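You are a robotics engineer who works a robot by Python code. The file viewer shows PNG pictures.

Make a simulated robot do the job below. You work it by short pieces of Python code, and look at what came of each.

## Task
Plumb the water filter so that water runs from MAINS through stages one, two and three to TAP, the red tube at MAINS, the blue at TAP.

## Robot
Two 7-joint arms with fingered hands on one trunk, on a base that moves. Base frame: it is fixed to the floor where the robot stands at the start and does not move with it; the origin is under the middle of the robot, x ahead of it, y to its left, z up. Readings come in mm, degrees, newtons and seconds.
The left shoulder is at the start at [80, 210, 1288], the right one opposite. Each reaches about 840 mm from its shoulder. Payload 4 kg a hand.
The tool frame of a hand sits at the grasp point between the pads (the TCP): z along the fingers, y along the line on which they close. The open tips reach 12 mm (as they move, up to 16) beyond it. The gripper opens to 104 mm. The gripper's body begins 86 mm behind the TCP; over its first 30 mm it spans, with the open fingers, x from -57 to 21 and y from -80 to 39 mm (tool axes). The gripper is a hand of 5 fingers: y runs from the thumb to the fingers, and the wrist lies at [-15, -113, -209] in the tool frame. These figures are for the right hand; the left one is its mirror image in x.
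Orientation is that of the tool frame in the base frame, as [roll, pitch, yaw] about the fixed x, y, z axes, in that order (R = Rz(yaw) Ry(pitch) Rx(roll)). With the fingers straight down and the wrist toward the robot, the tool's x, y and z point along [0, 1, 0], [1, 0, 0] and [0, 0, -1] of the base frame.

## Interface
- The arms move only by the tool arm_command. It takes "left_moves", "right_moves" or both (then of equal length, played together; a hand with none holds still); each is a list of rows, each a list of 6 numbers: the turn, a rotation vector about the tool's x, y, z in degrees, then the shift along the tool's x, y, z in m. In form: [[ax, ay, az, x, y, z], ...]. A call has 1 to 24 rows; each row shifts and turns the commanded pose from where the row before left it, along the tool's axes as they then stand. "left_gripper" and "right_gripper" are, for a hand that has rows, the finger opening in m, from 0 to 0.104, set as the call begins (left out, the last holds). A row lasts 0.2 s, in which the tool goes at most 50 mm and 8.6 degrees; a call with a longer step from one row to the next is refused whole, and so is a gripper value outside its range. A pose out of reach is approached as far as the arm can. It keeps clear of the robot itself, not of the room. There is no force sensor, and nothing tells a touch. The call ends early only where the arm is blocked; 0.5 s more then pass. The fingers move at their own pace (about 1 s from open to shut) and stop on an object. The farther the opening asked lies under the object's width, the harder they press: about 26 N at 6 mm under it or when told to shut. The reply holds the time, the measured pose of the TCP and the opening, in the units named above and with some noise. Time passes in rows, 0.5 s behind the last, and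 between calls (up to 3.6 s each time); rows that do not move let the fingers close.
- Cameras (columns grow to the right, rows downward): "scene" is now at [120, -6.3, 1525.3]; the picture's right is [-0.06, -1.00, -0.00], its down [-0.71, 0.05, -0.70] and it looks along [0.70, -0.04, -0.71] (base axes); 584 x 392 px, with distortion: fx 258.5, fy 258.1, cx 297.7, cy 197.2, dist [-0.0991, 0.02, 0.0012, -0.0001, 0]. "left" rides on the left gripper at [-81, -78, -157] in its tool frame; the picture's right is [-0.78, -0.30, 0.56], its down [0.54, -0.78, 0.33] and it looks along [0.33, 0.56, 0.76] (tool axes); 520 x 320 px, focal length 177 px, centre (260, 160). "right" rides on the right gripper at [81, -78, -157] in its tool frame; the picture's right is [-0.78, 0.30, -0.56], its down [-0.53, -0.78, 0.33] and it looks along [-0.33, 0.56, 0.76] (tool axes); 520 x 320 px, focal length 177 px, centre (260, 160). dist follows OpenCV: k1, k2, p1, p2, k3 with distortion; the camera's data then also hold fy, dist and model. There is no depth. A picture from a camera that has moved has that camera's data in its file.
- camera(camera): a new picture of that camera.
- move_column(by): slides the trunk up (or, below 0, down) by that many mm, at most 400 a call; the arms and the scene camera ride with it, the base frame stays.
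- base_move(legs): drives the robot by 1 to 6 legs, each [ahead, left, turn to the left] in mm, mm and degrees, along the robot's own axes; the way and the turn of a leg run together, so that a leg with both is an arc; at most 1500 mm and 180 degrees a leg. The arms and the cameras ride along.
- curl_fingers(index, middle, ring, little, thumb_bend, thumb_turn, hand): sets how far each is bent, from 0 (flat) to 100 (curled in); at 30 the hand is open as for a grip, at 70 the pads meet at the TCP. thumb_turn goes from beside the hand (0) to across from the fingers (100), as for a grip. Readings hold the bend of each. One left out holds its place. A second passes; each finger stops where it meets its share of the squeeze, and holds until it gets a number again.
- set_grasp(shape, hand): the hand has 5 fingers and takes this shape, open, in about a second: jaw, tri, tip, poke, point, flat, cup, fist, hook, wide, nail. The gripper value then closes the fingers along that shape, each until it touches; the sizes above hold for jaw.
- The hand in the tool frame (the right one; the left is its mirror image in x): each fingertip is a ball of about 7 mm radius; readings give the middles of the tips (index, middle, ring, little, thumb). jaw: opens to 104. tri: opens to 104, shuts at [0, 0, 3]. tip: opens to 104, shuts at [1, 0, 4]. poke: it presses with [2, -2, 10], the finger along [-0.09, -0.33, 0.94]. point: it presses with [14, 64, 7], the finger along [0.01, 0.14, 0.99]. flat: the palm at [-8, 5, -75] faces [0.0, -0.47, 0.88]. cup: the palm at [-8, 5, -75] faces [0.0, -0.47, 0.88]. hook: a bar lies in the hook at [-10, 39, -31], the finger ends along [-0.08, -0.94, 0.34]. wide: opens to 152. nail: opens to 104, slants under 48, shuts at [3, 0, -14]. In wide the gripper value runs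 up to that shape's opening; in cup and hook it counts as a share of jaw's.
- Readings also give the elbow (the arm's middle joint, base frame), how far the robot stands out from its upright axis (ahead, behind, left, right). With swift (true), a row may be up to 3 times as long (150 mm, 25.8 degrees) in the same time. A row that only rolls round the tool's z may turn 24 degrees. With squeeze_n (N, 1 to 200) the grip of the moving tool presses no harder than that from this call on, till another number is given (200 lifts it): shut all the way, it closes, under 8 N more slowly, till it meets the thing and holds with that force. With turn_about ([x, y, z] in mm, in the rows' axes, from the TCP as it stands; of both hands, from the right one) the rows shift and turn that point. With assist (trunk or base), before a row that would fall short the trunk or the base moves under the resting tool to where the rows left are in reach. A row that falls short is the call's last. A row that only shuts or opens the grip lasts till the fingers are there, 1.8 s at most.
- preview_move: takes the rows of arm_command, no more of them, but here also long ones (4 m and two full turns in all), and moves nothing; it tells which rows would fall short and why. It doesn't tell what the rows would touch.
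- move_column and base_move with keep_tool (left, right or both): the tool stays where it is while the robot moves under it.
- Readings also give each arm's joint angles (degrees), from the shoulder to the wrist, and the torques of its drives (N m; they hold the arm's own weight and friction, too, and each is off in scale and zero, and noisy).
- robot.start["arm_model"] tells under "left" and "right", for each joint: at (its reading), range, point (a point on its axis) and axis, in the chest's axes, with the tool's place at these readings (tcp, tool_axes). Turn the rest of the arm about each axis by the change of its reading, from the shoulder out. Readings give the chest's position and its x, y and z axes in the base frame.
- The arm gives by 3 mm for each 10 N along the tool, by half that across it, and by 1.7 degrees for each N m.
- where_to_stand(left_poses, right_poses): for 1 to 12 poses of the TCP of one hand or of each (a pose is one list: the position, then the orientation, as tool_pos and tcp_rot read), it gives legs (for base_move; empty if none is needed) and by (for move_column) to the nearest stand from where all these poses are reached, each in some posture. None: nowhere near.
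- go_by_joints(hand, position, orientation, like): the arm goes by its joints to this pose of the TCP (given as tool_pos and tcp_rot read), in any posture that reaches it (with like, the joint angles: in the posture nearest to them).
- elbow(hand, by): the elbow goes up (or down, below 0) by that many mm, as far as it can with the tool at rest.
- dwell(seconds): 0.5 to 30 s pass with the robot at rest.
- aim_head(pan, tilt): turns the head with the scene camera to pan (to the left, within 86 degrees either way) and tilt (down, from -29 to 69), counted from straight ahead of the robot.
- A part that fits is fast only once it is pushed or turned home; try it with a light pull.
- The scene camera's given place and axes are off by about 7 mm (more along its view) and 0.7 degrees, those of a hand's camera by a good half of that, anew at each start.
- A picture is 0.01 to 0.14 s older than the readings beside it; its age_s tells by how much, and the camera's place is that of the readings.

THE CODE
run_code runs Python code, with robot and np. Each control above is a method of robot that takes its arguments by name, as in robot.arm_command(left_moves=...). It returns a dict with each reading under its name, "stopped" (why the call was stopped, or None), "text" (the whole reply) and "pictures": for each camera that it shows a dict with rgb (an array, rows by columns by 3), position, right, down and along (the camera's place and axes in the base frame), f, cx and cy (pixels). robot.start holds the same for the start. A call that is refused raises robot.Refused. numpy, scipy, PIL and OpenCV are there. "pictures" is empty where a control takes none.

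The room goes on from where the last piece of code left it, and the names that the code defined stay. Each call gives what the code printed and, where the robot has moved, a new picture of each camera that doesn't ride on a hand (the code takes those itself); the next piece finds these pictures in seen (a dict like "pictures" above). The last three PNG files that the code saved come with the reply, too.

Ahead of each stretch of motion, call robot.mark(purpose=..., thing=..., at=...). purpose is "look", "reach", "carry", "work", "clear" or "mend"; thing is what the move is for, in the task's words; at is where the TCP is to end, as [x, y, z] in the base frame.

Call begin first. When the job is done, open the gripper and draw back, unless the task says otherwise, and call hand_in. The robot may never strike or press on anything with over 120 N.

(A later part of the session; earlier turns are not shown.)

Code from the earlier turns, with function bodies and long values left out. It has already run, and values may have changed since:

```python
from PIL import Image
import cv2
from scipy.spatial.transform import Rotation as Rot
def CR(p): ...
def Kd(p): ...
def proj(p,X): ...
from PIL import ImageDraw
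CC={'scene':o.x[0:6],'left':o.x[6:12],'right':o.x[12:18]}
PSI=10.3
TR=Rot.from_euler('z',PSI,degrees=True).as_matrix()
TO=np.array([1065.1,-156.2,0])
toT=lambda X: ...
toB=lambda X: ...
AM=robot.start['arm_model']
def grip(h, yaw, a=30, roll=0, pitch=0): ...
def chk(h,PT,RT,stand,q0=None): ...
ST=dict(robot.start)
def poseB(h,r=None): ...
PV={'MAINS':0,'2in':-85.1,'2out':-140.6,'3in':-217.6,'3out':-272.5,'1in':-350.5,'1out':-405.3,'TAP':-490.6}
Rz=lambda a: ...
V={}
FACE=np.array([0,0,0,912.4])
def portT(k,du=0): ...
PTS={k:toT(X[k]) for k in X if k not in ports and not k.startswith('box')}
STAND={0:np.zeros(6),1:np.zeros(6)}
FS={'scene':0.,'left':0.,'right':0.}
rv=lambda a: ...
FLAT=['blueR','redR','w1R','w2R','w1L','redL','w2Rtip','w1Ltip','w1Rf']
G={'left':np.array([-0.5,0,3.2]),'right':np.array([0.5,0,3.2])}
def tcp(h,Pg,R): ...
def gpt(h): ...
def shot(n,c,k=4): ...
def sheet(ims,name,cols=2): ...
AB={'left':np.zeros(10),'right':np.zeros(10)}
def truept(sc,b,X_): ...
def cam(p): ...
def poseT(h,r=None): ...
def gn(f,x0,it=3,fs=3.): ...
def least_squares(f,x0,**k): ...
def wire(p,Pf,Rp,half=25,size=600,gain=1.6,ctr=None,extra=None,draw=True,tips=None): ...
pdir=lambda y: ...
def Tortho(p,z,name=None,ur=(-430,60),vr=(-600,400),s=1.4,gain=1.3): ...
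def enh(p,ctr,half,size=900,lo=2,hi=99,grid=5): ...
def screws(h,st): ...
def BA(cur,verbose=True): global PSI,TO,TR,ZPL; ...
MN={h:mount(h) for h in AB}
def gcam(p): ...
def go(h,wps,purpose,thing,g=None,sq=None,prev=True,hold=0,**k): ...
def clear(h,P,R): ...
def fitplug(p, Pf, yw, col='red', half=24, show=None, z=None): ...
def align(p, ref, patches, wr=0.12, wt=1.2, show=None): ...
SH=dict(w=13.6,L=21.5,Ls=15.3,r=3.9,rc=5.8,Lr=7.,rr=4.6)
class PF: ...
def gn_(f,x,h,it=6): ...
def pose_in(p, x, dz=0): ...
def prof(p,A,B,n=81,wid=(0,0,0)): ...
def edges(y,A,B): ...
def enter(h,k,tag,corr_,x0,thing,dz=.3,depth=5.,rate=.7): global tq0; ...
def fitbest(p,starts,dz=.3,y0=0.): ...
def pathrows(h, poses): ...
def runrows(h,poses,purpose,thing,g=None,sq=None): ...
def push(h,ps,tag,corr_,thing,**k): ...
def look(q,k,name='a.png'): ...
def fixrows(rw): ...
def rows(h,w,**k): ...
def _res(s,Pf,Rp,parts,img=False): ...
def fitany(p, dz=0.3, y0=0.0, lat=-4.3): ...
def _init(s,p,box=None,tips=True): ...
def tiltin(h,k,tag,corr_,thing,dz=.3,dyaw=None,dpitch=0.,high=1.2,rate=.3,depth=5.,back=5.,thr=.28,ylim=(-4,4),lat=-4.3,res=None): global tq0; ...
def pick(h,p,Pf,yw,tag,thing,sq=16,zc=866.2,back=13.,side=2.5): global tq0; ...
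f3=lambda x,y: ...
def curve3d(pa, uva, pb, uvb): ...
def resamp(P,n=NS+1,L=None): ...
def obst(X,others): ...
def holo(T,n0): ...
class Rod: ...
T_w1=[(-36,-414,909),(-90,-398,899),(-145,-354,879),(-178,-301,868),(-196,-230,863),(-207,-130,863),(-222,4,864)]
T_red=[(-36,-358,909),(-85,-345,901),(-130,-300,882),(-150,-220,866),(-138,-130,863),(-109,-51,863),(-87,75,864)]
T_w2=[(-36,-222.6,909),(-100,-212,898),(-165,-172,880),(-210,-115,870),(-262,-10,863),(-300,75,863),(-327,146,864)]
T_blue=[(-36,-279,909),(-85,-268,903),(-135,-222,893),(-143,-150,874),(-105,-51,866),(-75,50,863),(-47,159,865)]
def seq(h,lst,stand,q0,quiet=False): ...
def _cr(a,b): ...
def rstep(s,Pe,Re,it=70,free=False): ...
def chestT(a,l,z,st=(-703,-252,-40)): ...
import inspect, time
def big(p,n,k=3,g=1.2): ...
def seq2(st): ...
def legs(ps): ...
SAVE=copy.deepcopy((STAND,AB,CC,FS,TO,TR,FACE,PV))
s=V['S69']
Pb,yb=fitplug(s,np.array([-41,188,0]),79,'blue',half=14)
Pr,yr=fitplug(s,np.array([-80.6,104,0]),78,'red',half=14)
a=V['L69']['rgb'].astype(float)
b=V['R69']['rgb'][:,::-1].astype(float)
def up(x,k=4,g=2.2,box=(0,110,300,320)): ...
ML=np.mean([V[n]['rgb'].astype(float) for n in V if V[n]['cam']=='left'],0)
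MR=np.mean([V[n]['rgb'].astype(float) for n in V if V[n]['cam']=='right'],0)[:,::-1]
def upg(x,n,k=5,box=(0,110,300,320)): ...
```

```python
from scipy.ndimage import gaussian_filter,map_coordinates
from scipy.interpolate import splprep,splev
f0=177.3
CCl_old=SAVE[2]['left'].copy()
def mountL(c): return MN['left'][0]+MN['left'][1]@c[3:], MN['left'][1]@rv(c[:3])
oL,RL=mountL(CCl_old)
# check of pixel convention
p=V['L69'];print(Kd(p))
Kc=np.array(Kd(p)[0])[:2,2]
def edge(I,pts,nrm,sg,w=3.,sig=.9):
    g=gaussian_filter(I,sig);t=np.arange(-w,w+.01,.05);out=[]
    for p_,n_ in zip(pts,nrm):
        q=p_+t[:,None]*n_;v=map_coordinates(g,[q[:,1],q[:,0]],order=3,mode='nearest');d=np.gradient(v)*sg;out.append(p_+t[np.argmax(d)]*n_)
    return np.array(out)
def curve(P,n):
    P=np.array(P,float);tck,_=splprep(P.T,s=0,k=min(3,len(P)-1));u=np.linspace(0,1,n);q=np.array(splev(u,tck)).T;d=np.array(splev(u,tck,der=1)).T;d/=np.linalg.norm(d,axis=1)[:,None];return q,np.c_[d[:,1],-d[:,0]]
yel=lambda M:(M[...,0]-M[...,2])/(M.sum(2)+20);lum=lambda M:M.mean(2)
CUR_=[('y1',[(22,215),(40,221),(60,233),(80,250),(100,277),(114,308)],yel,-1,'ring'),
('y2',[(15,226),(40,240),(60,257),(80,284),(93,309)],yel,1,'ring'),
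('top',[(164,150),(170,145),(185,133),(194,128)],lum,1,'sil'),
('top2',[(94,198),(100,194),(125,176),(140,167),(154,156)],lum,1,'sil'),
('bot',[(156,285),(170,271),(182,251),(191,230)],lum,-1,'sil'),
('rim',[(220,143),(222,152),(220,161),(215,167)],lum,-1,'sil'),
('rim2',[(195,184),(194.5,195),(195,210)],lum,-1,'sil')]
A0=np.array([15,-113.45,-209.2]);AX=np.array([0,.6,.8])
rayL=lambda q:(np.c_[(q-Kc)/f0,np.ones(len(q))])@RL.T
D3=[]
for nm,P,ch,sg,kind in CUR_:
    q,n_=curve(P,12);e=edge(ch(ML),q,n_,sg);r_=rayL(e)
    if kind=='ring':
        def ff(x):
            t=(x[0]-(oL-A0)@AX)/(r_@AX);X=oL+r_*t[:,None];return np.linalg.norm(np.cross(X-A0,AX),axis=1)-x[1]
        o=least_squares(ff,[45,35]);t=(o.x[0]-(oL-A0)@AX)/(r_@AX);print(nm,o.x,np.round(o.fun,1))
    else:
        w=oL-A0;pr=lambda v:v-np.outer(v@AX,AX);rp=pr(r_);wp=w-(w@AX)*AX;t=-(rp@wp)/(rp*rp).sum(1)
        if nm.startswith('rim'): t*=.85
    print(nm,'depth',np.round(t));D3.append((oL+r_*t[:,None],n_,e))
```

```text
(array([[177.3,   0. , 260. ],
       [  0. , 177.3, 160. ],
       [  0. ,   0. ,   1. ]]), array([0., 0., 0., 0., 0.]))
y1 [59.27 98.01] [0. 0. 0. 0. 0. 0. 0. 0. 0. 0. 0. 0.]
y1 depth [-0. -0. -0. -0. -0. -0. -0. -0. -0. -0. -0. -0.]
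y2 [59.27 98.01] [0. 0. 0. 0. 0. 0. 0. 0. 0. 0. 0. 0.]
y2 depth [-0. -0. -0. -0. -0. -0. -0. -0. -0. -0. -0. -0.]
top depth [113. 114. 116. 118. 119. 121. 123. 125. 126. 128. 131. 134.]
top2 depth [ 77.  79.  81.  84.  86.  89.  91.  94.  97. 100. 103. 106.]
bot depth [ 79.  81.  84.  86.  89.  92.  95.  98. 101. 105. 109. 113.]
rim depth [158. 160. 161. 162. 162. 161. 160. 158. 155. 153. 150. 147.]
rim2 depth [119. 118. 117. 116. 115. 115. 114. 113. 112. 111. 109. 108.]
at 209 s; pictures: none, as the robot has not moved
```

```python
D3=[]
for nm,P,ch,sg,kind in CUR_:
    q,n_=curve(P,12);e=edge(ch(ML),q,n_,sg);r_=rayL(e)
    if kind=='ring':
        def ff(x):
            t=(x[0]-(oL-A0)@AX)/(r_@AX);X=oL+r_*t[:,None];return (np.linalg.norm(np.cross(X-A0,AX),axis=1)-x[1])/t*f0
        o=least_squares(ff,[80,38],bounds=([63,20],[110,60]));t=(o.x[0]-(oL-A0)@AX)/(r_@AX);print(nm,o.x,np.round(o.fun,1))
        # depth from the cylinder (better conditioned)
        w=oL-A0;pr=lambda v:v-np.outer(v@AX,AX);rp=pr(r_);wp=w-(w@AX)*AX;a_=(rp*rp).sum(1);b_=rp@wp
        print('tangent radius',np.sqrt(wp@wp-b_**2/a_).round(1))
    else:
        w=oL-A0;pr=lambda v:v-np.outer(v@AX,AX);rp=pr(r_);wp=w-(w@AX)*AX;t=-(rp@wp)/(rp*rp).sum(1)
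        if nm.startswith('rim'): t*=.85
    print(nm,'depth',np.round(t));D3.append([oL+r_*t[:,None],n_,e])
```

```text
y1 [88.63 26.95] [ 0.5 -0.4 -1.5 -1.8 -1.6 -1.5 -1.  -0.   0.6  1.1  2.2  3.6]
tangent radius [26.9 25.  21.9 18.2 14.1  9.6  4.9  0.   5.  10.  14.8 19.2]
y1 depth [56. 54. 53. 53. 52. 52. 52. 51. 52. 52. 52. 53.]
y2 [84.58 25.6 ] [ 0.6 -0.5 -0.6 -1.5 -0.8 -1.  -0.7 -0.6  0.1  0.6  1.6  3. ]
tangent radius [24.  21.5 18.8 15.6 12.3  8.8  5.1  1.3  2.5  6.4 10.3 14. ]
y2 depth [51. 50. 49. 49. 48. 48. 48. 48. 48. 48. 49. 49.]
top depth [113. 114. 116. 118. 119. 121. 123. 125. 126. 128. 131. 134.]
top2 depth [ 77.  79.  81.  84.  86.  89.  91.  94.  97. 100. 103. 106.]
bot depth [ 79.  81.  84.  86.  89.  92.  95.  98. 101. 105. 109. 113.]
rim depth [158. 160. 161. 162. 162. 161. 160. 158. 155. 153. 150. 147.]
rim2 depth [119. 118. 117. 116. 115. 115. 114. 113. 112. 111. 109. 108.]
at 209 s; pictures: none, as the robot has not moved
```

```python
Mx=np.diag([-1.,1,1])
def mountR(c): return MN['right'][0]+MN['right'][1]@c[3:], MN['right'][1]@rv(c[:3])
def prR(c,X):
    o,R=mountR(c);Y=(X@Mx-o)@R;q=Y[:,:2]/Y[:,2:]*f0+Kc;q[:,0]=519-q[:,0];return q
c=np.array([-0.1,.5,0,0,0,-8.])
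for it,w in enumerate((7,4,2.5,2)):
    ob_=[]
    for (nm,P,ch,sg,kind),(X,n_,e) in zip(CUR_,D3):
        ob_.append(edge(ch(MR),prR(c,X),n_,sg,w=w if kind=='ring' else min(w,3),sig=1.2))
    def ff(c): return np.r_[np.concatenate([((prR(c,X)-e2)*n_).sum(1) for (X,n_,e),e2 in zip(D3,ob_)]),(c[:3]-CC['right'][:3])/.5]
    o=least_squares(ff,c,loss='soft_l1',f_scale=.3);c=o.x;print(c,np.std(o.fun))
print(np.round(o.fun[:-3].reshape(-1,12),1));print(np.sqrt(np.diag(np.linalg.inv(o.jac.T@o.jac)))*.3)
cR=c.copy()
# where the left hand's g lies in each camera
g_=np.array([0,0,3.5])
for nm,(o_,R_) in (('left old',(oL,RL)),('left new',mountL(CC['left'])),('right BA',mountR(CC['right'])),('right edge',mountR(cR))):
    Y=(g_-o_)@R_;print(nm,Y,Y[:2]/Y[2]*f0+Kc)
```

```text
[-0.17  0.53 -0.19  0.01  1.1  -7.32] 0.3484137066398549
[-0.18  0.54 -0.24 -0.03  1.12 -7.33] 0.3192942020406133
[-0.17  0.54 -0.23 -0.03  1.12 -7.34] 0.31950024755421513
[-0.18  0.54 -0.23 -0.03  1.11 -7.34] 0.31741983979663735
[[-0.2  0.   0.6  0.7  1.   0.7  0.6  0.6  0.5 -0.4 -0.3 -0. ]
 [ 0.3 -0.1 -0.1 -0.4 -0.2 -0.3 -0.2 -0.5 -0.1 -0.2  0.5  0.7]
 [ 0.4  0.4  0.3  0.2  0.1  0.  -0.  -0.   0.   0.   0.1  0.2]
 [-0.3 -0.1  0.3  0.2 -0.1 -0.1 -0.1 -0.1 -0.2 -0.3 -0.2 -0.2]
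 [-0.4 -0.3 -0.3 -0.2 -0.3 -0.1  0.2  0.1  0.1  0.2  0.3  0.4]
 [ 0.6  0.2  0.4  0.5  0.3  0.2  0.1 -0.  -0.  -0.1  0.1  0.5]
 [ 0.1 -0.1 -0.2 -0.2 -0.2 -0.2 -0.2 -0.2 -0.3 -0.1 -0.  -0.4]]
[0.1  0.11 0.18 0.31 0.31 0.08]
left old [  2.32  34.66 197.02] [262.09 191.19]
left new [  1.63  35.28 194.95] [261.49 192.09]
right BA [ -3.94  36.86 195.15] [256.42 193.49]
right edge [ -5.38  34.64 199.65] [255.22 190.76]
at 209 s; pictures: none, as the robot has not moved
```

```python
print(type(PTS),PTS if len(str(PTS))<1500 else str(PTS)[:1500]);print(FLAT)
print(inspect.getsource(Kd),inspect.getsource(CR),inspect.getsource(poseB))
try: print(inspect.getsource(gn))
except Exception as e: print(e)
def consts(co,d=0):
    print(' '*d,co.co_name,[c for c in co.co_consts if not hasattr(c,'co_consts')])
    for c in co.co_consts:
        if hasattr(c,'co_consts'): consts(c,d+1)
consts(BA.__code__)
print([(n,V[n]['stand'],'st' in V[n]) for n in V if V[n]['obs']])
```

```text
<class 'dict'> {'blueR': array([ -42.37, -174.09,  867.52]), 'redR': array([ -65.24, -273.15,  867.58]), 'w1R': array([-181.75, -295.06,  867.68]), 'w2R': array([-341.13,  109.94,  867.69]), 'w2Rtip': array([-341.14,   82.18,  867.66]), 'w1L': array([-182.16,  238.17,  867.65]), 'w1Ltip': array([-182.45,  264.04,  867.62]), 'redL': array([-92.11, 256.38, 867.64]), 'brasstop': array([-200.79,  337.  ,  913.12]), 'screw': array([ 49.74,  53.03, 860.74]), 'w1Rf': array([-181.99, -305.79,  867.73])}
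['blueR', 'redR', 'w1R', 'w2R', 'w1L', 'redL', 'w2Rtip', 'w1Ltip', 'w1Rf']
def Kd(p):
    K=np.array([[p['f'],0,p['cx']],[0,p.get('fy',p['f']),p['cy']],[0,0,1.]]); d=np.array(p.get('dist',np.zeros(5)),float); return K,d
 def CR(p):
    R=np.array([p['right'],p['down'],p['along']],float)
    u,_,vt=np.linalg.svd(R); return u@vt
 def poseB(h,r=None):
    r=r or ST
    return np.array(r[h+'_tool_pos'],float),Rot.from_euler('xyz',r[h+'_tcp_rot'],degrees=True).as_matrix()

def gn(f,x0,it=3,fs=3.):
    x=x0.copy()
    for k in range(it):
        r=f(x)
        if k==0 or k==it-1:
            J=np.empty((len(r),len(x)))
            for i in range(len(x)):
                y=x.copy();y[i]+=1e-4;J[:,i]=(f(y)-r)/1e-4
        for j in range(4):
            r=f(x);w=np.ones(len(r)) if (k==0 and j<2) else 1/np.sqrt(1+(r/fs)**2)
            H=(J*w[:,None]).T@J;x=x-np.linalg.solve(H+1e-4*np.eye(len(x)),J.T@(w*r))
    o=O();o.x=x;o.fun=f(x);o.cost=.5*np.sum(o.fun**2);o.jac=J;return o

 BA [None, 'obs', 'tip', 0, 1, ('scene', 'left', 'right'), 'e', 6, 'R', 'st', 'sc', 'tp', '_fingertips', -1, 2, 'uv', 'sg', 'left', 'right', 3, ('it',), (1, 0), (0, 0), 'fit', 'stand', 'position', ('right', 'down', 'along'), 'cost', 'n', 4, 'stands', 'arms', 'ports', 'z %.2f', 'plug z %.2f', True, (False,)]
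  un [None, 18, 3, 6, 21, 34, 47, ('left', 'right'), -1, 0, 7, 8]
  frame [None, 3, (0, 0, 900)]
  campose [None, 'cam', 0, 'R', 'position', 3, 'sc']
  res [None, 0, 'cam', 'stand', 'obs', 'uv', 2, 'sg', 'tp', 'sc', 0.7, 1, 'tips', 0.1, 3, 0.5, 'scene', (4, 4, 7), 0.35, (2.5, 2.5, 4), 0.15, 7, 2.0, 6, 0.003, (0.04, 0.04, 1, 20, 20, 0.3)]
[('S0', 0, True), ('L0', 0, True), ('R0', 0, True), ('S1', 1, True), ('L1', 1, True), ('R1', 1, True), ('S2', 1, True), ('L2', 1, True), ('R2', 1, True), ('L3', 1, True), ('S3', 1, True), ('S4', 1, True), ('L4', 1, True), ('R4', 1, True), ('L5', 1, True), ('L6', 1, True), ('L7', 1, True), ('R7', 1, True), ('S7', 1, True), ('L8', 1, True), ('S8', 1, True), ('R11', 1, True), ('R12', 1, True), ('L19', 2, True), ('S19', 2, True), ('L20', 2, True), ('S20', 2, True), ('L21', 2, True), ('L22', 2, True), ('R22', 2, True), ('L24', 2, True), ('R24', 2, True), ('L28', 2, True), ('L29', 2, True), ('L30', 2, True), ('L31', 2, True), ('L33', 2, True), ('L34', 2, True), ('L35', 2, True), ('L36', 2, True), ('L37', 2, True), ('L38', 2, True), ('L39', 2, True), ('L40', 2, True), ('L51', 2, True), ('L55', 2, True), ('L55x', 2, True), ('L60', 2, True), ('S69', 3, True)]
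at 209 s; pictures: none, as the robot has not moved
```

```python
print([(n,V[n]['tips']) for n in V if 'tips' in V[n]])
PK=['MAINS','2in','2out','3in','3out','1in','1out','TAP']
# relative mount (right mirrored against left) from the edge fit, in the left camera's axes
def relm(cl,cr):
    ol,Rl=mountL(cl);o_,R_=mountR(cr);o_=Mx@o_;R_=Mx@R_@Mx
    return np.r_[np.degrees(Rot.from_matrix(Rl.T@R_).as_rotvec()),Rl.T@(o_-ol)]
REL=relm(CCl_old,cR);print(REL,relm(CC['left'],CC['right']))
YG=(g_-mountR(cR)[0])@mountR(cR)[1]
def setG():
    o_,R_=mountR(CC['right']);G['right']=o_+R_@YG
def BA2(cur,verbose=True,sj=.15,ss=2.):
    global TO,TR,PSI,ZPL,FACE
    names=[n for n in V if V[n]['obs'] and not n.endswith('x')];pts=sorted(PTS);cams=('scene','left','right');D=[]
    for n in names:
        p=V[n];ks=[k for k in p['obs'] if k in PK or k in PTS];h=p['cam']
        D.append(dict(h=h,R=CR(p).T,o=np.array(p['position'],float),sc=screws(h,p['st']) if h!='scene' else None,ks=ks,uv=np.array([p['obs'][k][0] for k in ks]),sg=np.array([p['obs'][k][1] for k in ks]),s=p['stand'],K=Kd(p)))
    TP=[(V[n]['cam'],np.array(V[n]['st'][V[n]['cam']+'_fingertips'])[i],np.array(uv,float)) for n in V if 'tips' in V[n] for i,uv in (V[n]['tips'].items() if isinstance(V[n]['tips'],dict) else V[n]['tips'])]
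    ns=cur+1;ix=np.cumsum([0,18,3,26,6*ns,8,1,3*len(pts),6*len(names)])
    un=lambda x:[x[a:b] for a,b in zip(ix[:-1],ix[1:])]
    def frame(s): return rv(s[:3]),s[3:]   # T -> base: X_B = R (X_T - z0) + t + z0
    z0=np.array([-200,-200,900.])
    def pose(d,C,A,e):
        c=C[cams.index(d['h'])]+e;o=d['o']+d['R']@c[3:];R=d['R']@rv(c[:3])
        if d['sc'] is not None:
            b=A[cams.index(d['h'])-1];o=truept(d['sc'],b,o);R=Rot.from_rotvec(d['sc'][0]@b).as_matrix()@R
        return o,R
    def res(x):
        C,fs,A,S,pv,zf,P,E=un(x);C=C.reshape(3,6);A=A.reshape(2,13);S=S.reshape(-1,6);P=P.reshape(-1,3);E=E.reshape(-1,6);out=[]
        W={k:np.array([0,0 if i==0 else pv[i],pv[0]]) for i,k in enumerate(PK)};W.update(zip(pts,P));FR=[frame(s) for s in S]
        for d,e in zip(D,E):
            o,R=pose(d,C,A,e);Rs,t=FR[d['s']];X=(np.array([W[k] for k in d['ks']])-z0)@Rs.T+t;Y=(X-o)@R;K=d['K'][0].copy();K[:2,:2]*=1+fs[cams.index(d['h'])]
            uv=cv2.projectPoints(Y,np.zeros(3),np.zeros(3),K,d['K'][1])[0][:,0];out.append(((uv-d['uv'])/d['sg'][:,None]).ravel())
        for h,X,uv in TP:
            o,R=(mountL if h=='left' else mountR)(C[cams.index(h)]);Y=(X-o)@R;out.append((Y[:2]/Y[2]*f0+Kc-uv)/.7)
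        out+=[(E/([.1]*3+[.5]*3)).ravel(),C[0]/([.5]*3+[4,4,7]),(C[1:]/([.35]*3+[2.5,2.5,4])).ravel(),(A/([sj]*7+[ss]*6)).ravel(),fs/.002,(S[:,:2]/.05).ravel(),(S[:,5]-900)/.3,
              (relm(C[1],C[2])-REL)/[.12,.12,.2,.35,.35,.3],np.array([(W[k][2]-zf[0])/.2 for k in FLAT])]
        return np.concatenate(out)
    S0=np.tile(np.r_[0,0,PSI,toB(z0)],ns)
    x0=np.r_[np.concatenate([CC[c] for c in cams]),[FS[c] for c in cams],AB['left'],AB['right'],S0,FACE[3],[PV[k] for k in PK[1:]],ZPL,np.ravel([PTS[k] for k in pts]),np.zeros(6*len(names))]
    o=gn(res,x0,it=3);C,fs,A,S,pv,zf,P,E=un(o.x);C=C.reshape(3,6);A=A.reshape(2,13);S=S.reshape(-1,6);E=E.reshape(-1,6)
    for i,c in enumerate(cams): CC[c]=C[i].copy();FS[c]=fs[i]
    AB['left'],AB['right']=A[0].copy(),A[1].copy();FACE=np.array([0,0,0,pv[0]]);ZPL=zf[0];PTS.update(zip(pts,P.reshape(-1,3)))
    for i,k in enumerate(PK[1:]): PV[k]=pv[i+1]
    TR,t=frame(S[cur]);TO=t-TR@z0;PSI=S[cur][2];setG()
    for n,d,e in zip(names,D,E):
        p=V[n];p.pop('fit',None);p['e']=e.copy();q=cam(p);Rs,t_=frame(S[d['s']]);M=TR@Rs.T
        q['position']=toB(Rs.T@(np.array(q['position'])-t_)+z0)
        for k in('right','down','along'): q[k]=M@q[k]
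        p['fit']=q
    cov=np.linalg.inv(o.jac.T@o.jac+1e-4*np.eye(len(x0)));sd=np.sqrt(np.diag(cov))
    if verbose:
        print('cost',round(o.cost,1),len(o.fun));[print(c,CC[c],sd[6*i:6*i+6],round(FS[c],4)) for i,c in enumerate(cams)];print(AB);print(S);print('ports',pv,'plug z',ZPL,'G',G['right'])
    return o
t0=time.time();o=BA2(3);print(time.time()-t0)
```

```text
[]
[ 0.13 -0.64 -0.14 -0.9   0.5  -2.76] [ 0.26 -0.58 -0.31 -0.54 -0.67 -0.39]
cost 58.3 830
scene [ -0.34  -0.32  -0.13   3.17   3.04 -10.35] [0.18 0.13 0.12 2.06 2.76 2.65] -0.0005
left [-0.44  0.16  0.13  1.27 -1.79 -2.31] [0.08 0.07 0.13 0.43 0.44 0.7 ] -0.0002
right [-0.2   0.48 -0.08 -1.28 -0.06 -4.95] [0.12 0.1  0.14 0.54 0.55 0.75] -0.0
{'left': array([-0.04, -0.04, -0.03, -0.04,  0.05, -0.07,  0.01,  0.8 ,  1.21, -0.15,  0.69,  0.63, -0.16]), 'right': array([-0.04,  0.02,  0.03, -0.06,  0.01, -0.01, -0.03, -1.  , -0.37,  0.1 ,  0.14,  0.1 ,  0.1 ])}
[[  -0.      0.01   10.74  907.41 -391.49  900.  ]
 [  -0.01    0.01   10.66  908.36 -391.84  899.89]
 [   0.04   -0.01   10.7   907.98 -392.61  900.1 ]
 [  -0.     -0.     10.69  906.47 -391.84  900.01]]
ports [ 908.03  -86.98 -143.   -221.96 -277.91 -356.79 -412.73 -499.53] plug z 867.2955775206431 G [0.98 1.72 5.79]
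10.576428413391113
at 209 s; pictures: none, as the robot has not moved
```

```python
print([(n,V[n]['tip']) for n in V if 'tip' in V[n]])
YL=(g_-oL)@RL
o_,R_=mountL(CC['left']);G['left']=o_+R_@YL;print(G)
for n in V:
    p=V[n]
    if p['cam']=='left' and n[1:3].isdigit() and 41<=int(n[1:3])<=67:
        # pose in the frame of stand 2
        q=dict(p);q.pop('fit',None);q['e']=np.zeros(6);c=cam(q);S2=o.x[47+12:47+18];Rs=rv(S2[:3])
        oc=Rs.T@(np.array(c['position'])-S2[3:])+[-200,-200,900];Rc=Rs.T@CR(c).T
        print(n,np.round(oc+Rc@YL,1),p['st']['left_opening'],round(p['st']['t']),list(p['obs']),np.round(p.get('e',np.zeros(6)),2))
```

```text
[('S0', []), ('L0', []), ('R0', []), ('S1', []), ('L1', []), ('R1', []), ('S2', []), ('L2', []), ('R2', []), ('L3', []), ('R3', []), ('S3', []), ('S4', [('right', 0, (318.7, 215.1)), ('right', 4, (334.8, 259.5)), ('left', 0, (255.0, 230.8)), ('left', 4, (258.7, 244.3))]), ('L4', [('left', 0, (255.6, 174.7)), ('left', 4, (268.9, 214.5))]), ('R4', [('right', 0, (266.5, 150.1)), ('right', 4, (236.8, 249.6)), ('left', 0, (144.8, 100.7)), ('left', 4, (119.5, 112.3))]), ('L5', []), ('R5', []), ('L6', []), ('R6', []), ('L7', []), ('R7', []), ('S7', [])]
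{'left': array([-0.81,  1.65,  5.69]), 'right': array([0.98, 1.72, 5.79])}
L41 [ -43.3 -351.5  907.2] 9.1 126 [] [0. 0. 0. 0. 0. 0.]
L42 [ -43.7 -351.7  906.8] 9.1 126 [] [ 0.03  0.05  0.08 -1.2   0.34  0.58]
L43 [ -43.7 -351.7  906.8] 9.1 126 [] [0. 0. 0. 0. 0. 0.]
L44 [ -45.3 -352.3  866.8] 9.5 136 [] [ 0.04  0.15  0.04 -0.13 -0.54  0.48]
L45 [ -47.  -350.9  904.8] 7.9 140 [] [0. 0. 0. 0. 0. 0.]
L46 [ -47.1 -351.   904.6] 7.9 140 [] [0. 0. 0. 0. 0. 0.]
L46b [ -27.5 -351.1  906.6] 7.2 144 [] [0. 0. 0. 0. 0. 0.]
L47 [ -22.8 -349.1  908.9] 6.7 145 [] [0. 0. 0. 0. 0. 0.]
L48 [ -18.6 -353.3  907.4] 6.8 146 [] [0. 0. 0. 0. 0. 0.]
L49 [ -18.4 -353.7  907.5] 6.8 147 [] [0. 0. 0. 0. 0. 0.]
L50 [ -20.1 -352.5  907.4] 6.8 148 [] [0. 0. 0. 0. 0. 0.]
L51 [-341.8  111.7  887.6] 28.8 156 ['MAINS'] [-0.02 -0.03 -0.03 -0.14  0.04  0.03]
L52 [-335.1  115.3  866.3] 16.5 158 [] [0. 0. 0. 0. 0. 0.]
L53 [-335.1  115.3  866.3] 16.5 158 [] [0. 0. 0. 0. 0. 0.]
L54 [-337.2  116.2  866. ] 9.4 159 [] [0. 0. 0. 0. 0. 0.]
L55 [ -84.4 -216.1  903.6] 9.2 165 ['2out', '3in', '3out'] [-0.03  0.04  0.01  0.18 -0.2   0.28]
L55x [ -84.4 -216.1  903.6] 9.2 165 ['2out', '3in', '3out'] [-0.01  0.04  0.04  0.12 -0.2   0.35]
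L56 [ -84.5 -216.4  903.4] 9.2 165 [] [0. 0. 0. 0. 0. 0.]
L56b [ -29.4 -215.5  908.2] 8.8 170 [] [0. 0. 0. 0. 0. 0.]
L57 [ -23.2 -219.1  907.2] 8.7 172 [] [0. 0. 0. 0. 0. 0.]
L58 [ -20.4 -217.9  908.2] 8.8 172 [] [0. 0. 0. 0. 0. 0.]
L59 [ -23.9 -219.2  907.6] 8.9 174 [] [0. 0. 0. 0. 0. 0.]
L60 [ -48.3 -171.9  882.7] 35.4 182 ['3out'] [ 0.02  0.07  0.02  0.52 -0.11 -0.22]
L61 [ -44.5 -173.6  866.7] 9.9 185 [] [0. 0. 0. 0. 0. 0.]
L62 [ -50.9 -272.3  904.3] 10.2 190 [] [0. 0. 0. 0. 0. 0.]
L62b [ -27.  -271.6  905.4] 10.2 192 [] [0. 0. 0. 0. 0. 0.]
L63 [ -18.1 -272.4  907.7] 8.4 193 [] [0. 0. 0. 0. 0. 0.]
L64 [ -14.9 -272.8  908.1] 8.0 195 [] [0. 0. 0. 0. 0. 0.]
L65 [ -15.1 -273.3  909. ] 8.2 195 [] [0. 0. 0. 0. 0. 0.]
L66 [ -16.2 -273.8  907.6] 8.3 196 [] [0. 0. 0. 0. 0. 0.]
L67 [-222.2 -264.   964.6] 29.2 203 [] [0. 0. 0. 0. 0. 0.]
at 209 s; pictures: none, as the robot has not moved
```

```python
s=V['S69'];Pb,yb=fitplug(s,np.array([-42,180,0]),75,'blue',half=14);Pb=Pb+2*pdir(yb)
h='right'
def hov(Pf,yw,z=885,back=13,side=2.5): return np.r_[(Pf-back*pdir(yw)-side*pdir(yw+90))[:2],z]
Hh=hov(Pb,yb);Rg=grip(h,yb,7);P,R=poseT(h);print(Hh,gpt(h))
Rm=Rot.from_rotvec(.8*Rot.from_matrix(Rg@R.T).as_rotvec()).as_matrix()@R
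go(h,[(Hh+[-75,-12,50],Rm,45),(Hh+[-8,-1,16],Rg,30),(Hh,Rg,12)],'reach','free end of the blue tube',g=31)
p=shot('R70',h,4);big(p,'a.png');print(gcam(p))
```

```text
fit [-42.68 178.7   74.59] 0.052
[-43.19 167.43 885.  ] [-443.64  112.68  946.97]
17 rows; pinch [-43.15 166.18 884.45] err [ 0.06 -1.27 -0.55] rot err [0.1  0.14 0.08] open 30.6 q [-11.0, 40.8, 15.2, 63.6, -35.8, -75.4, 55.3] elb [-395.  -16. 1011.]
[-42.52 166.5  884.16]
at 214 s; pictures: scene, a.png
```

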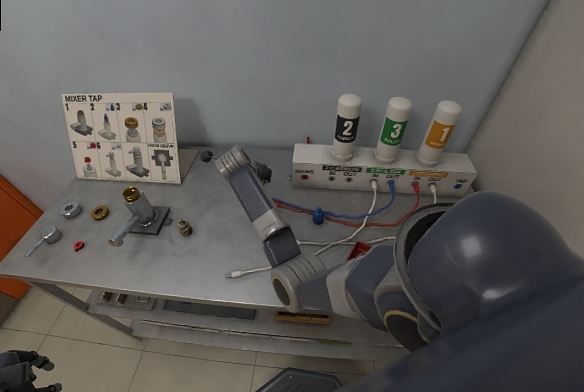

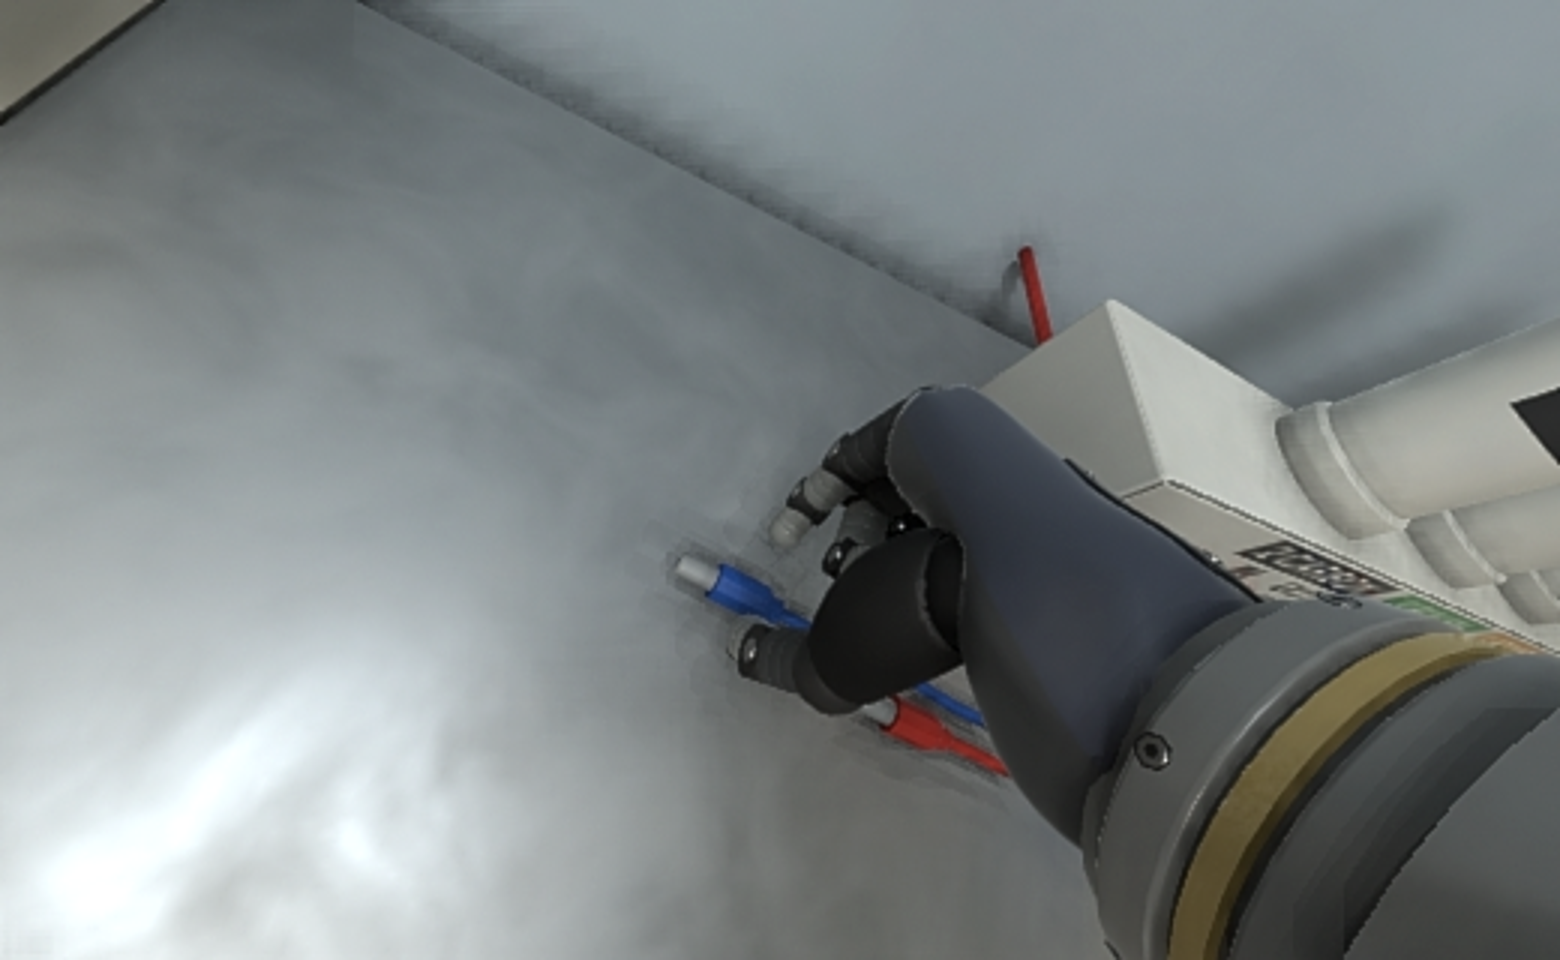

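```python
p=V['R70']
Pb2,yb2=fitplug(p,Pb,yb,'blue');Pr2,yr2=fitplug(p,Pr,yr,'red');Pr1,yr1=fitplug(s,Pr,yr,'red',half=14)
print(SH)
sheet([wire(p,Pb2+2*pdir(yb2),Rz(yb2),half=28,size=800,gain=1.3,tips='right'),wire(p,Pr2+2*pdir(yr2),Rz(yr2),half=28,size=800,gain=1.3)],'a.png',2)
sheet([enh(p,(245,197),25,900),enh(p,(303,241),25,900)],'b.png',2)
```

```text
fit [-43.87 179.25  74.87] 0.193
fit [-85.79  92.17  75.96] 0.309
fit [-82.98  94.78  73.98] 0.094
{'w': 13.3, 'L': 21.5, 'Ls': 15.7, 'r': 4.25, 'rc': 5.8, 'Lr': 7.0, 'rr': 4.6}
at 214 s; pictures: a.png, b.png
```

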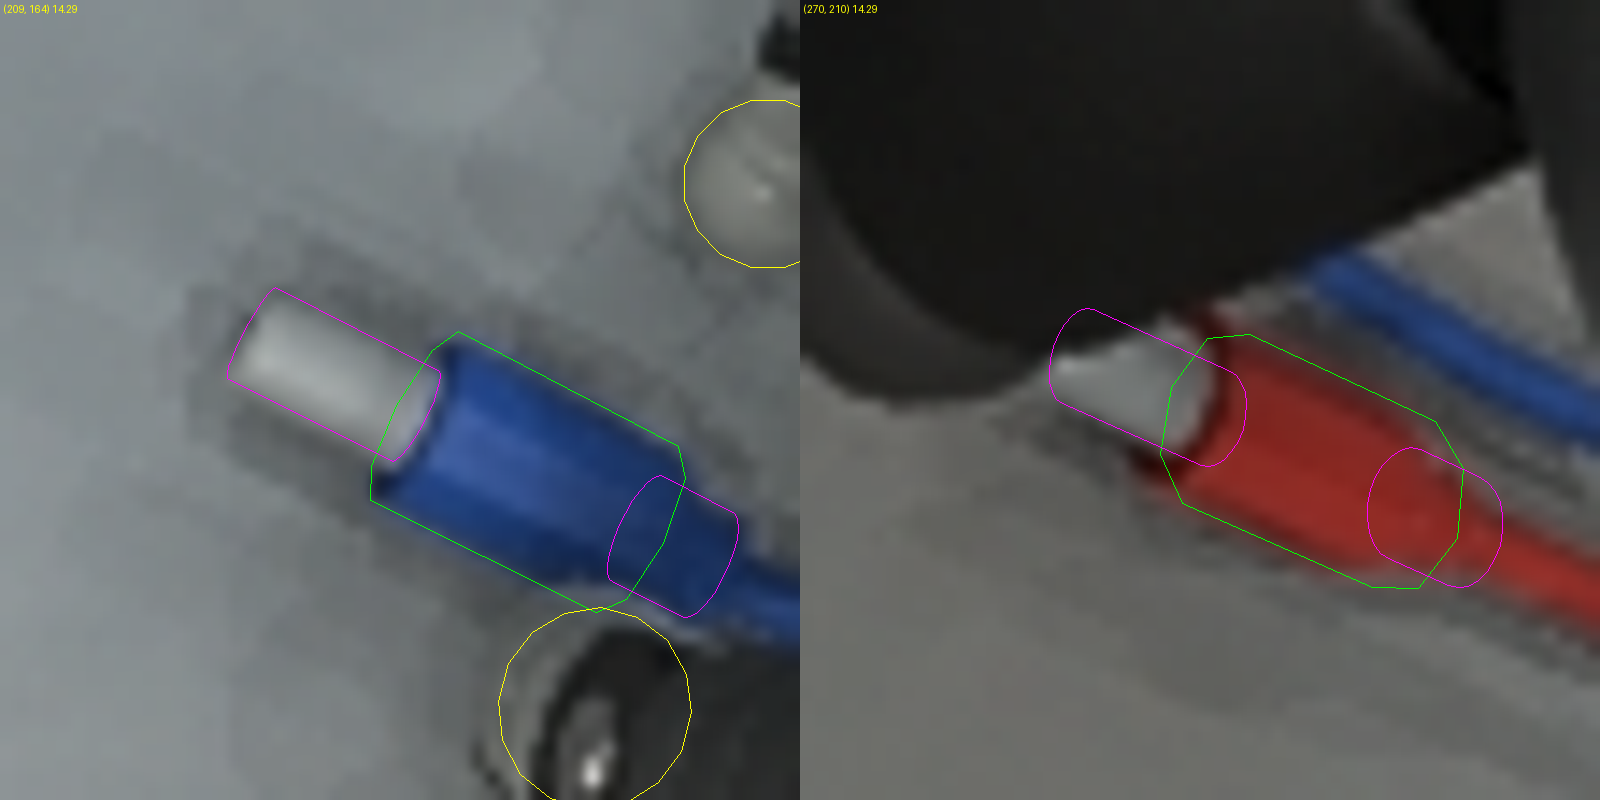

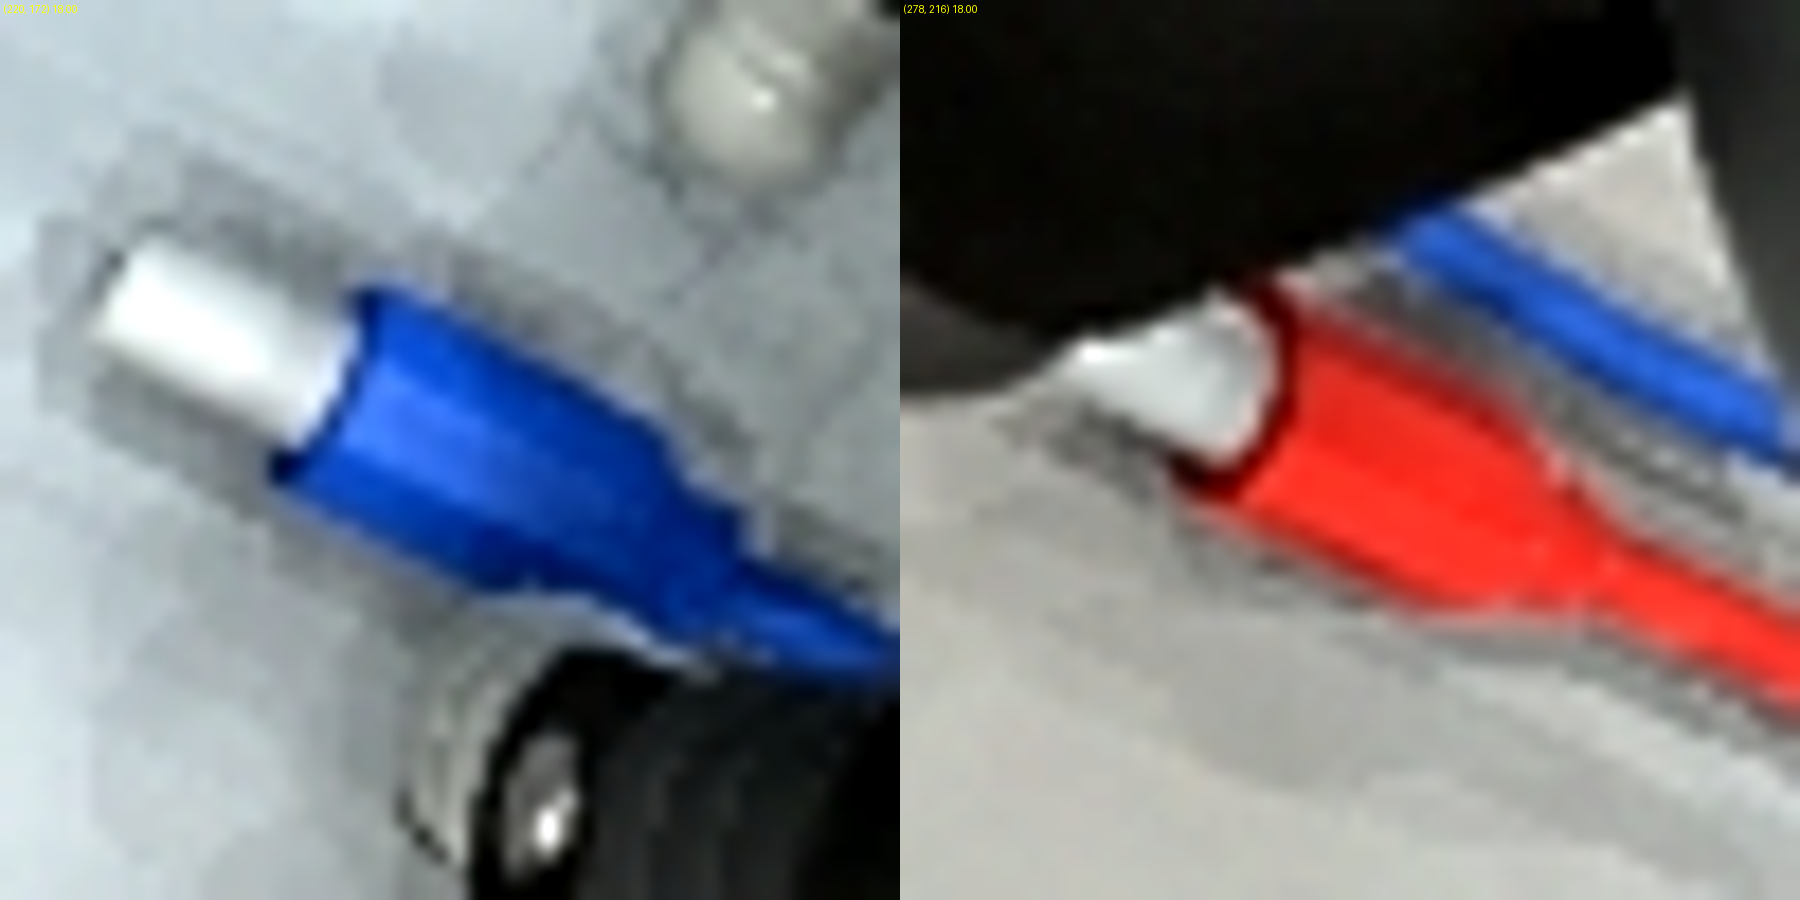

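```python
WB3=[(-44,167,868,75,0),(-45,168,895,75,3),(-50,166,995,74,22),(-56,130,1090,68,33),(-72,38,1145,55,38),(-88,-100,1148,15,36),(-95,-260,1120,-20,22),(-95,-400,1050,-24,4),(-92,-478,965,-10,0),(-88,-498,922,-2,0),(-80,-500,909,0,0)]
t0=time.time();rd=Rod(T_blue,[T_red,T_w1,T_w2]);print(rd.L0);rd.run(WB3,ds=28);rd.plot('a.png');print(time.time()-t0)
rolls=[0,0,0,0,0,2,6,10,11,11,11]
st3=(*toT(ST['chest position'])[:2],ST['robot x, y, heading'][2]-PSI,1250);q=np.array(ST['right_joint angles'])
for w,ro in zip(WB3,rolls):
    Rg=grip(h,w[3],7,ro,w[4]);q,e,pts=chk(h,tcp(h,w[:3],Rg),Rg,st3,q);print(w,'e %.1f'%e,np.round(q),'elb',np.round(pts[3]),'wr',np.round(pts[5]),'clear',clear(h,np.array(w[:3],float),Rg))
```

```text
522.0109417391109
[-44. 167. 868.  75.   0.] tw   15 pitchM  -1.8 yawM   0.7 twM   1.0 F [ 47. 140. -86.] cart 113 stem 1 tray 0
[-45. 168. 896.  75.   3.] tw   15 pitchM  -8.7 yawM   1.0 twM   1.0 F [  29.  -12. -170.] cart 119 stem 1 tray 0
[-46. 167. 924.  75.   8.] tw   15 pitchM -12.0 yawM   0.8 twM   1.0 F [-108. -510. -360.] cart 231 stem 2 tray 0
[-48. 167. 951.  74.  14.] tw   13 pitchM -11.7 yawM   0.0 twM   0.9 F [  -9.  -50. -232.] cart 87 stem 1 tray 0
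[-49. 166. 979.  74.  19.] tw    8 pitchM  -8.0 yawM  -1.5 twM   0.6 F [ -47. -107. -228.] cart 28 stem 1 tray 0
[ -51.  162. 1006.   73.   23.] tw    5 pitchM  -8.5 yawM  -1.2 twM   0.4 F [ -71. -175. -288.] cart 0 stem 0 tray 0
[ -52.  152. 1032.   72.   26.] tw    3 pitchM  -9.1 yawM  -0.8 twM   0.2 F [ -70. -167. -307.] cart 0 stem 0 tray 0
[ -54.  142. 1058.   70.   29.] tw   -1 pitchM  -9.5 yawM  -0.1 twM  -0.1 F [ -68. -166. -329.] cart 0 stem 0 tray 0
[ -56.  132. 1084.   68.   32.] tw   -5 pitchM  -9.7 yawM   0.7 twM  -0.4 F [ -66. -174. -357.] cart 0 stem 0 tray 0
[ -59.  112. 1101.   65.   34.] tw   -8 pitchM -11.3 yawM   0.2 twM  -0.6 F [ -62. -120. -351.] cart 0 stem 0 tray 0
[ -63.   88. 1115.   62.   35.] tw  -12 pitchM -12.9 yawM  -0.7 twM  -0.8 F [ -60.  -69. -340.] cart 0 stem 0 tray 0
[ -67.   65. 1129.   59.   37.] tw  -18 pitchM -14.1 yawM  -1.6 twM  -1.2 F [ -59.  -32. -331.] cart 0 stem 0 tray 0
[ -71.   41. 1143.   55.   38.] tw  -25 pitchM -14.8 yawM  -2.4 twM  -1.7 F [ -59.   -4. -324.] cart 0 stem 0 tray 0
[ -75.   14. 1146.   48.   38.] tw  -33 pitchM -15.8 yawM  -3.1 twM  -2.3 F [ -57.   26. -312.] cart 0 stem 0 tray 0
[ -78.  -14. 1146.   40.   37.] tw  -44 pitchM -16.3 yawM  -3.7 twM  -3.0 F [ -56.   49. -302.] cart 0 stem 0 tray 0
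[ -81.  -41. 1147.   32.   37.] tw  -55 pitchM -16.5 yawM  -4.3 twM  -3.8 F [ -55.   66. -294.] cart 0 stem 0 tray 0
[ -84.  -69. 1147.   24.   36.] tw  -66 pitchM -16.3 yawM  -4.7 twM  -4.6 F [ -55.   79. -287.] cart 0 stem 0 tray 0
[ -88.  -97. 1148.   16.   36.] tw  -79 pitchM -15.8 yawM  -5.0 twM  -5.4 F [ -56.   90. -281.] cart 0 stem 0 tray 0
[ -89. -124. 1144.   10.   34.] tw  -89 pitchM -15.7 yawM  -5.6 twM  -6.1 F [ -58.  103. -272.] cart 0 stem 0 tray 0
[ -90. -152. 1139.    4.   31.] tw -100 pitchM -15.5 yawM  -5.9 twM  -6.9 F [ -62.  114. -263.] cart 0 stem 0 tray 0
[ -91. -179. 1134.   -2.   29.] tw -111 pitchM -14.8 yawM  -5.9 twM  -7.6 F [ -66.  123. -250.] cart 0 stem 0 tray 0
[ -93. -206. 1129.   -8.   27.] tw -122 pitchM -13.9 yawM  -5.6 twM  -8.4 F [ -70.  130. -237.] cart 0 stem 0 tray 0
[ -94. -234. 1125.  -14.   24.] tw -133 pitchM -13.0 yawM  -4.9 twM  -9.2 F [ -75.  135. -224.] cart 0 stem 0 tray 0
[ -95. -261. 1120.  -20.   22.] tw -144 pitchM -12.1 yawM  -4.0 twM  -9.9 F [ -80.  139. -210.] cart 0 stem 0 tray 0
[ -95. -286. 1107.  -21.   19.] tw -152 pitchM -11.0 yawM  -4.3 twM -10.5 F [-109.  102. -185.] cart 0 stem 0 tray 0
[ -95. -311. 1095.  -21.   15.] tw -161 pitchM -10.4 yawM  -5.0 twM -11.1 F [-119.  174. -176.] cart 0 stem 0 tray 0
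[ -95. -336. 1082.  -22.   12.] tw -171 pitchM  -9.5 yawM  -3.0 twM -11.8 F [ -90.   42. -131.] cart 0 stem 0 tray 0
[ -95. -360. 1070.  -23.    9.] tw -185 pitchM  -7.9 yawM  -2.3 twM -12.7 F [-142.  135. -118.] cart 0 stem 0 tray 0
[ -95. -385. 1057.  -24.    6.] tw -200 pitchM  -6.7 yawM   0.7 twM -13.8 F [-97.  91. -81.] cart 0 stem 0 tray 0
[ -95. -408. 1042.  -23.    4.] tw -213 pitchM  -3.8 yawM  -5.1 twM -14.7 F [-1212.   793.  -103.] cart 0 stem 0 tray 0
[ -94. -427. 1021.  -19.    3.] tw -233 pitchM  -2.4 yawM   2.0 twM -16.0 F [-112.   60.    4.] cart 0 stem 0 tray 0
[ -93. -445. 1001.  -16.    2.] tw -247 pitchM   3.5 yawM  -7.7 twM -17.0 F [-2725.  1240.   170.] cart 0 stem 0 tray 0
[ -93. -464.  980.  -12.    1.] tw -278 pitchM  -0.9 yawM   6.7 twM -19.1 F [-141.  -31.   33.] cart 0 stem 0 tray 0
[ -91. -481.  958.   -9.    0.] tw -300 pitchM  -0.2 yawM   5.7 twM -20.6 F [-69. -61.  60.] cart 0 stem 0 tray 0
[ -89. -493.  933.   -4.    0.] tw -320 pitchM   0.9 yawM   4.3 twM -22.0 F [-26. -97.  83.] cart 0 stem 0 tray 0
[ -80. -500.  909.    0.    0.] tw -340 pitchM   0.9 yawM   2.8 twM -23.4 F [ -14. -117.   79.] cart 0 stem 0 tray 0
8.609405755996704
(-44, 167, 868, 75, 0) e 0.0 [-11.  40.  15.  61. -36. -73.  57.] elb [-399.  -19. 1007.] wr [-166.  156. 1079.] clear 320.6
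(-45, 168, 895, 75, 3) e 0.0 [-11.  39.  16.  67. -34. -75.  55.] elb [-401.  -19. 1007.] wr [-170.  146. 1104.] clear 315.4
(-50, 166, 995, 74, 22) e 0.0 [-12.  37.  20.  88. -22. -77.  53.] elb [-410.  -27.  999.] wr [-193.   84. 1175.] clear 284.1
(-56, 130, 1090, 68, 33) e 0.0 [-11.  40.  22. 102. -21. -86.  54.] elb [-400.  -16. 1009.] wr [-219.   34. 1244.] clear 263.0
(-72, 38, 1145, 55, 38) e 0.0 [ -8.  42.  24. 117. -27. -96.  54.] elb [-389.  -15. 1015.] wr [-260.  -30. 1286.] clear 227.0
(-88, -100, 1148, 15, 36) e 0.0 [  -6.   43.   21.  119.  -59. -104.   70.] elb [-380.  -18. 1018.] wr [-271.  -38. 1297.] clear 181.0
(-95, -260, 1120, -20, 22) e 0.0 [  12.   52.   29.  105.  -72. -111.   72.] elb [-310.  -46. 1054.] wr [-178. -131. 1310.] clear 98.9
(-95, -400, 1050, -24, 4) e 0.0 [  35.   58.   39.   85.  -64. -106.   60.] elb [-260. -127. 1081.] wr [-117. -306. 1275.] clear 32.5
(-92, -478, 965, -10, 0) e 0.0 [ 47.  54.  44.  73. -52. -90.  46.] elb [-272. -175. 1063.] wr [-121. -399. 1195.] clear 42.5
(-88, -498, 922, -2, 0) e 0.0 [ 51.  51.  45.  69. -46. -82.  40.] elb [-283. -187. 1051.] wr [-128. -424. 1152.] clear 50.8
(-80, -500, 909, 0, 0) e 0.0 [ 51.  51.  45.  66. -46. -79.  39.] elb [-284. -190. 1050.] wr [-122. -427. 1139.] clear 46.0
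at 214 s; pictures: a.png
```

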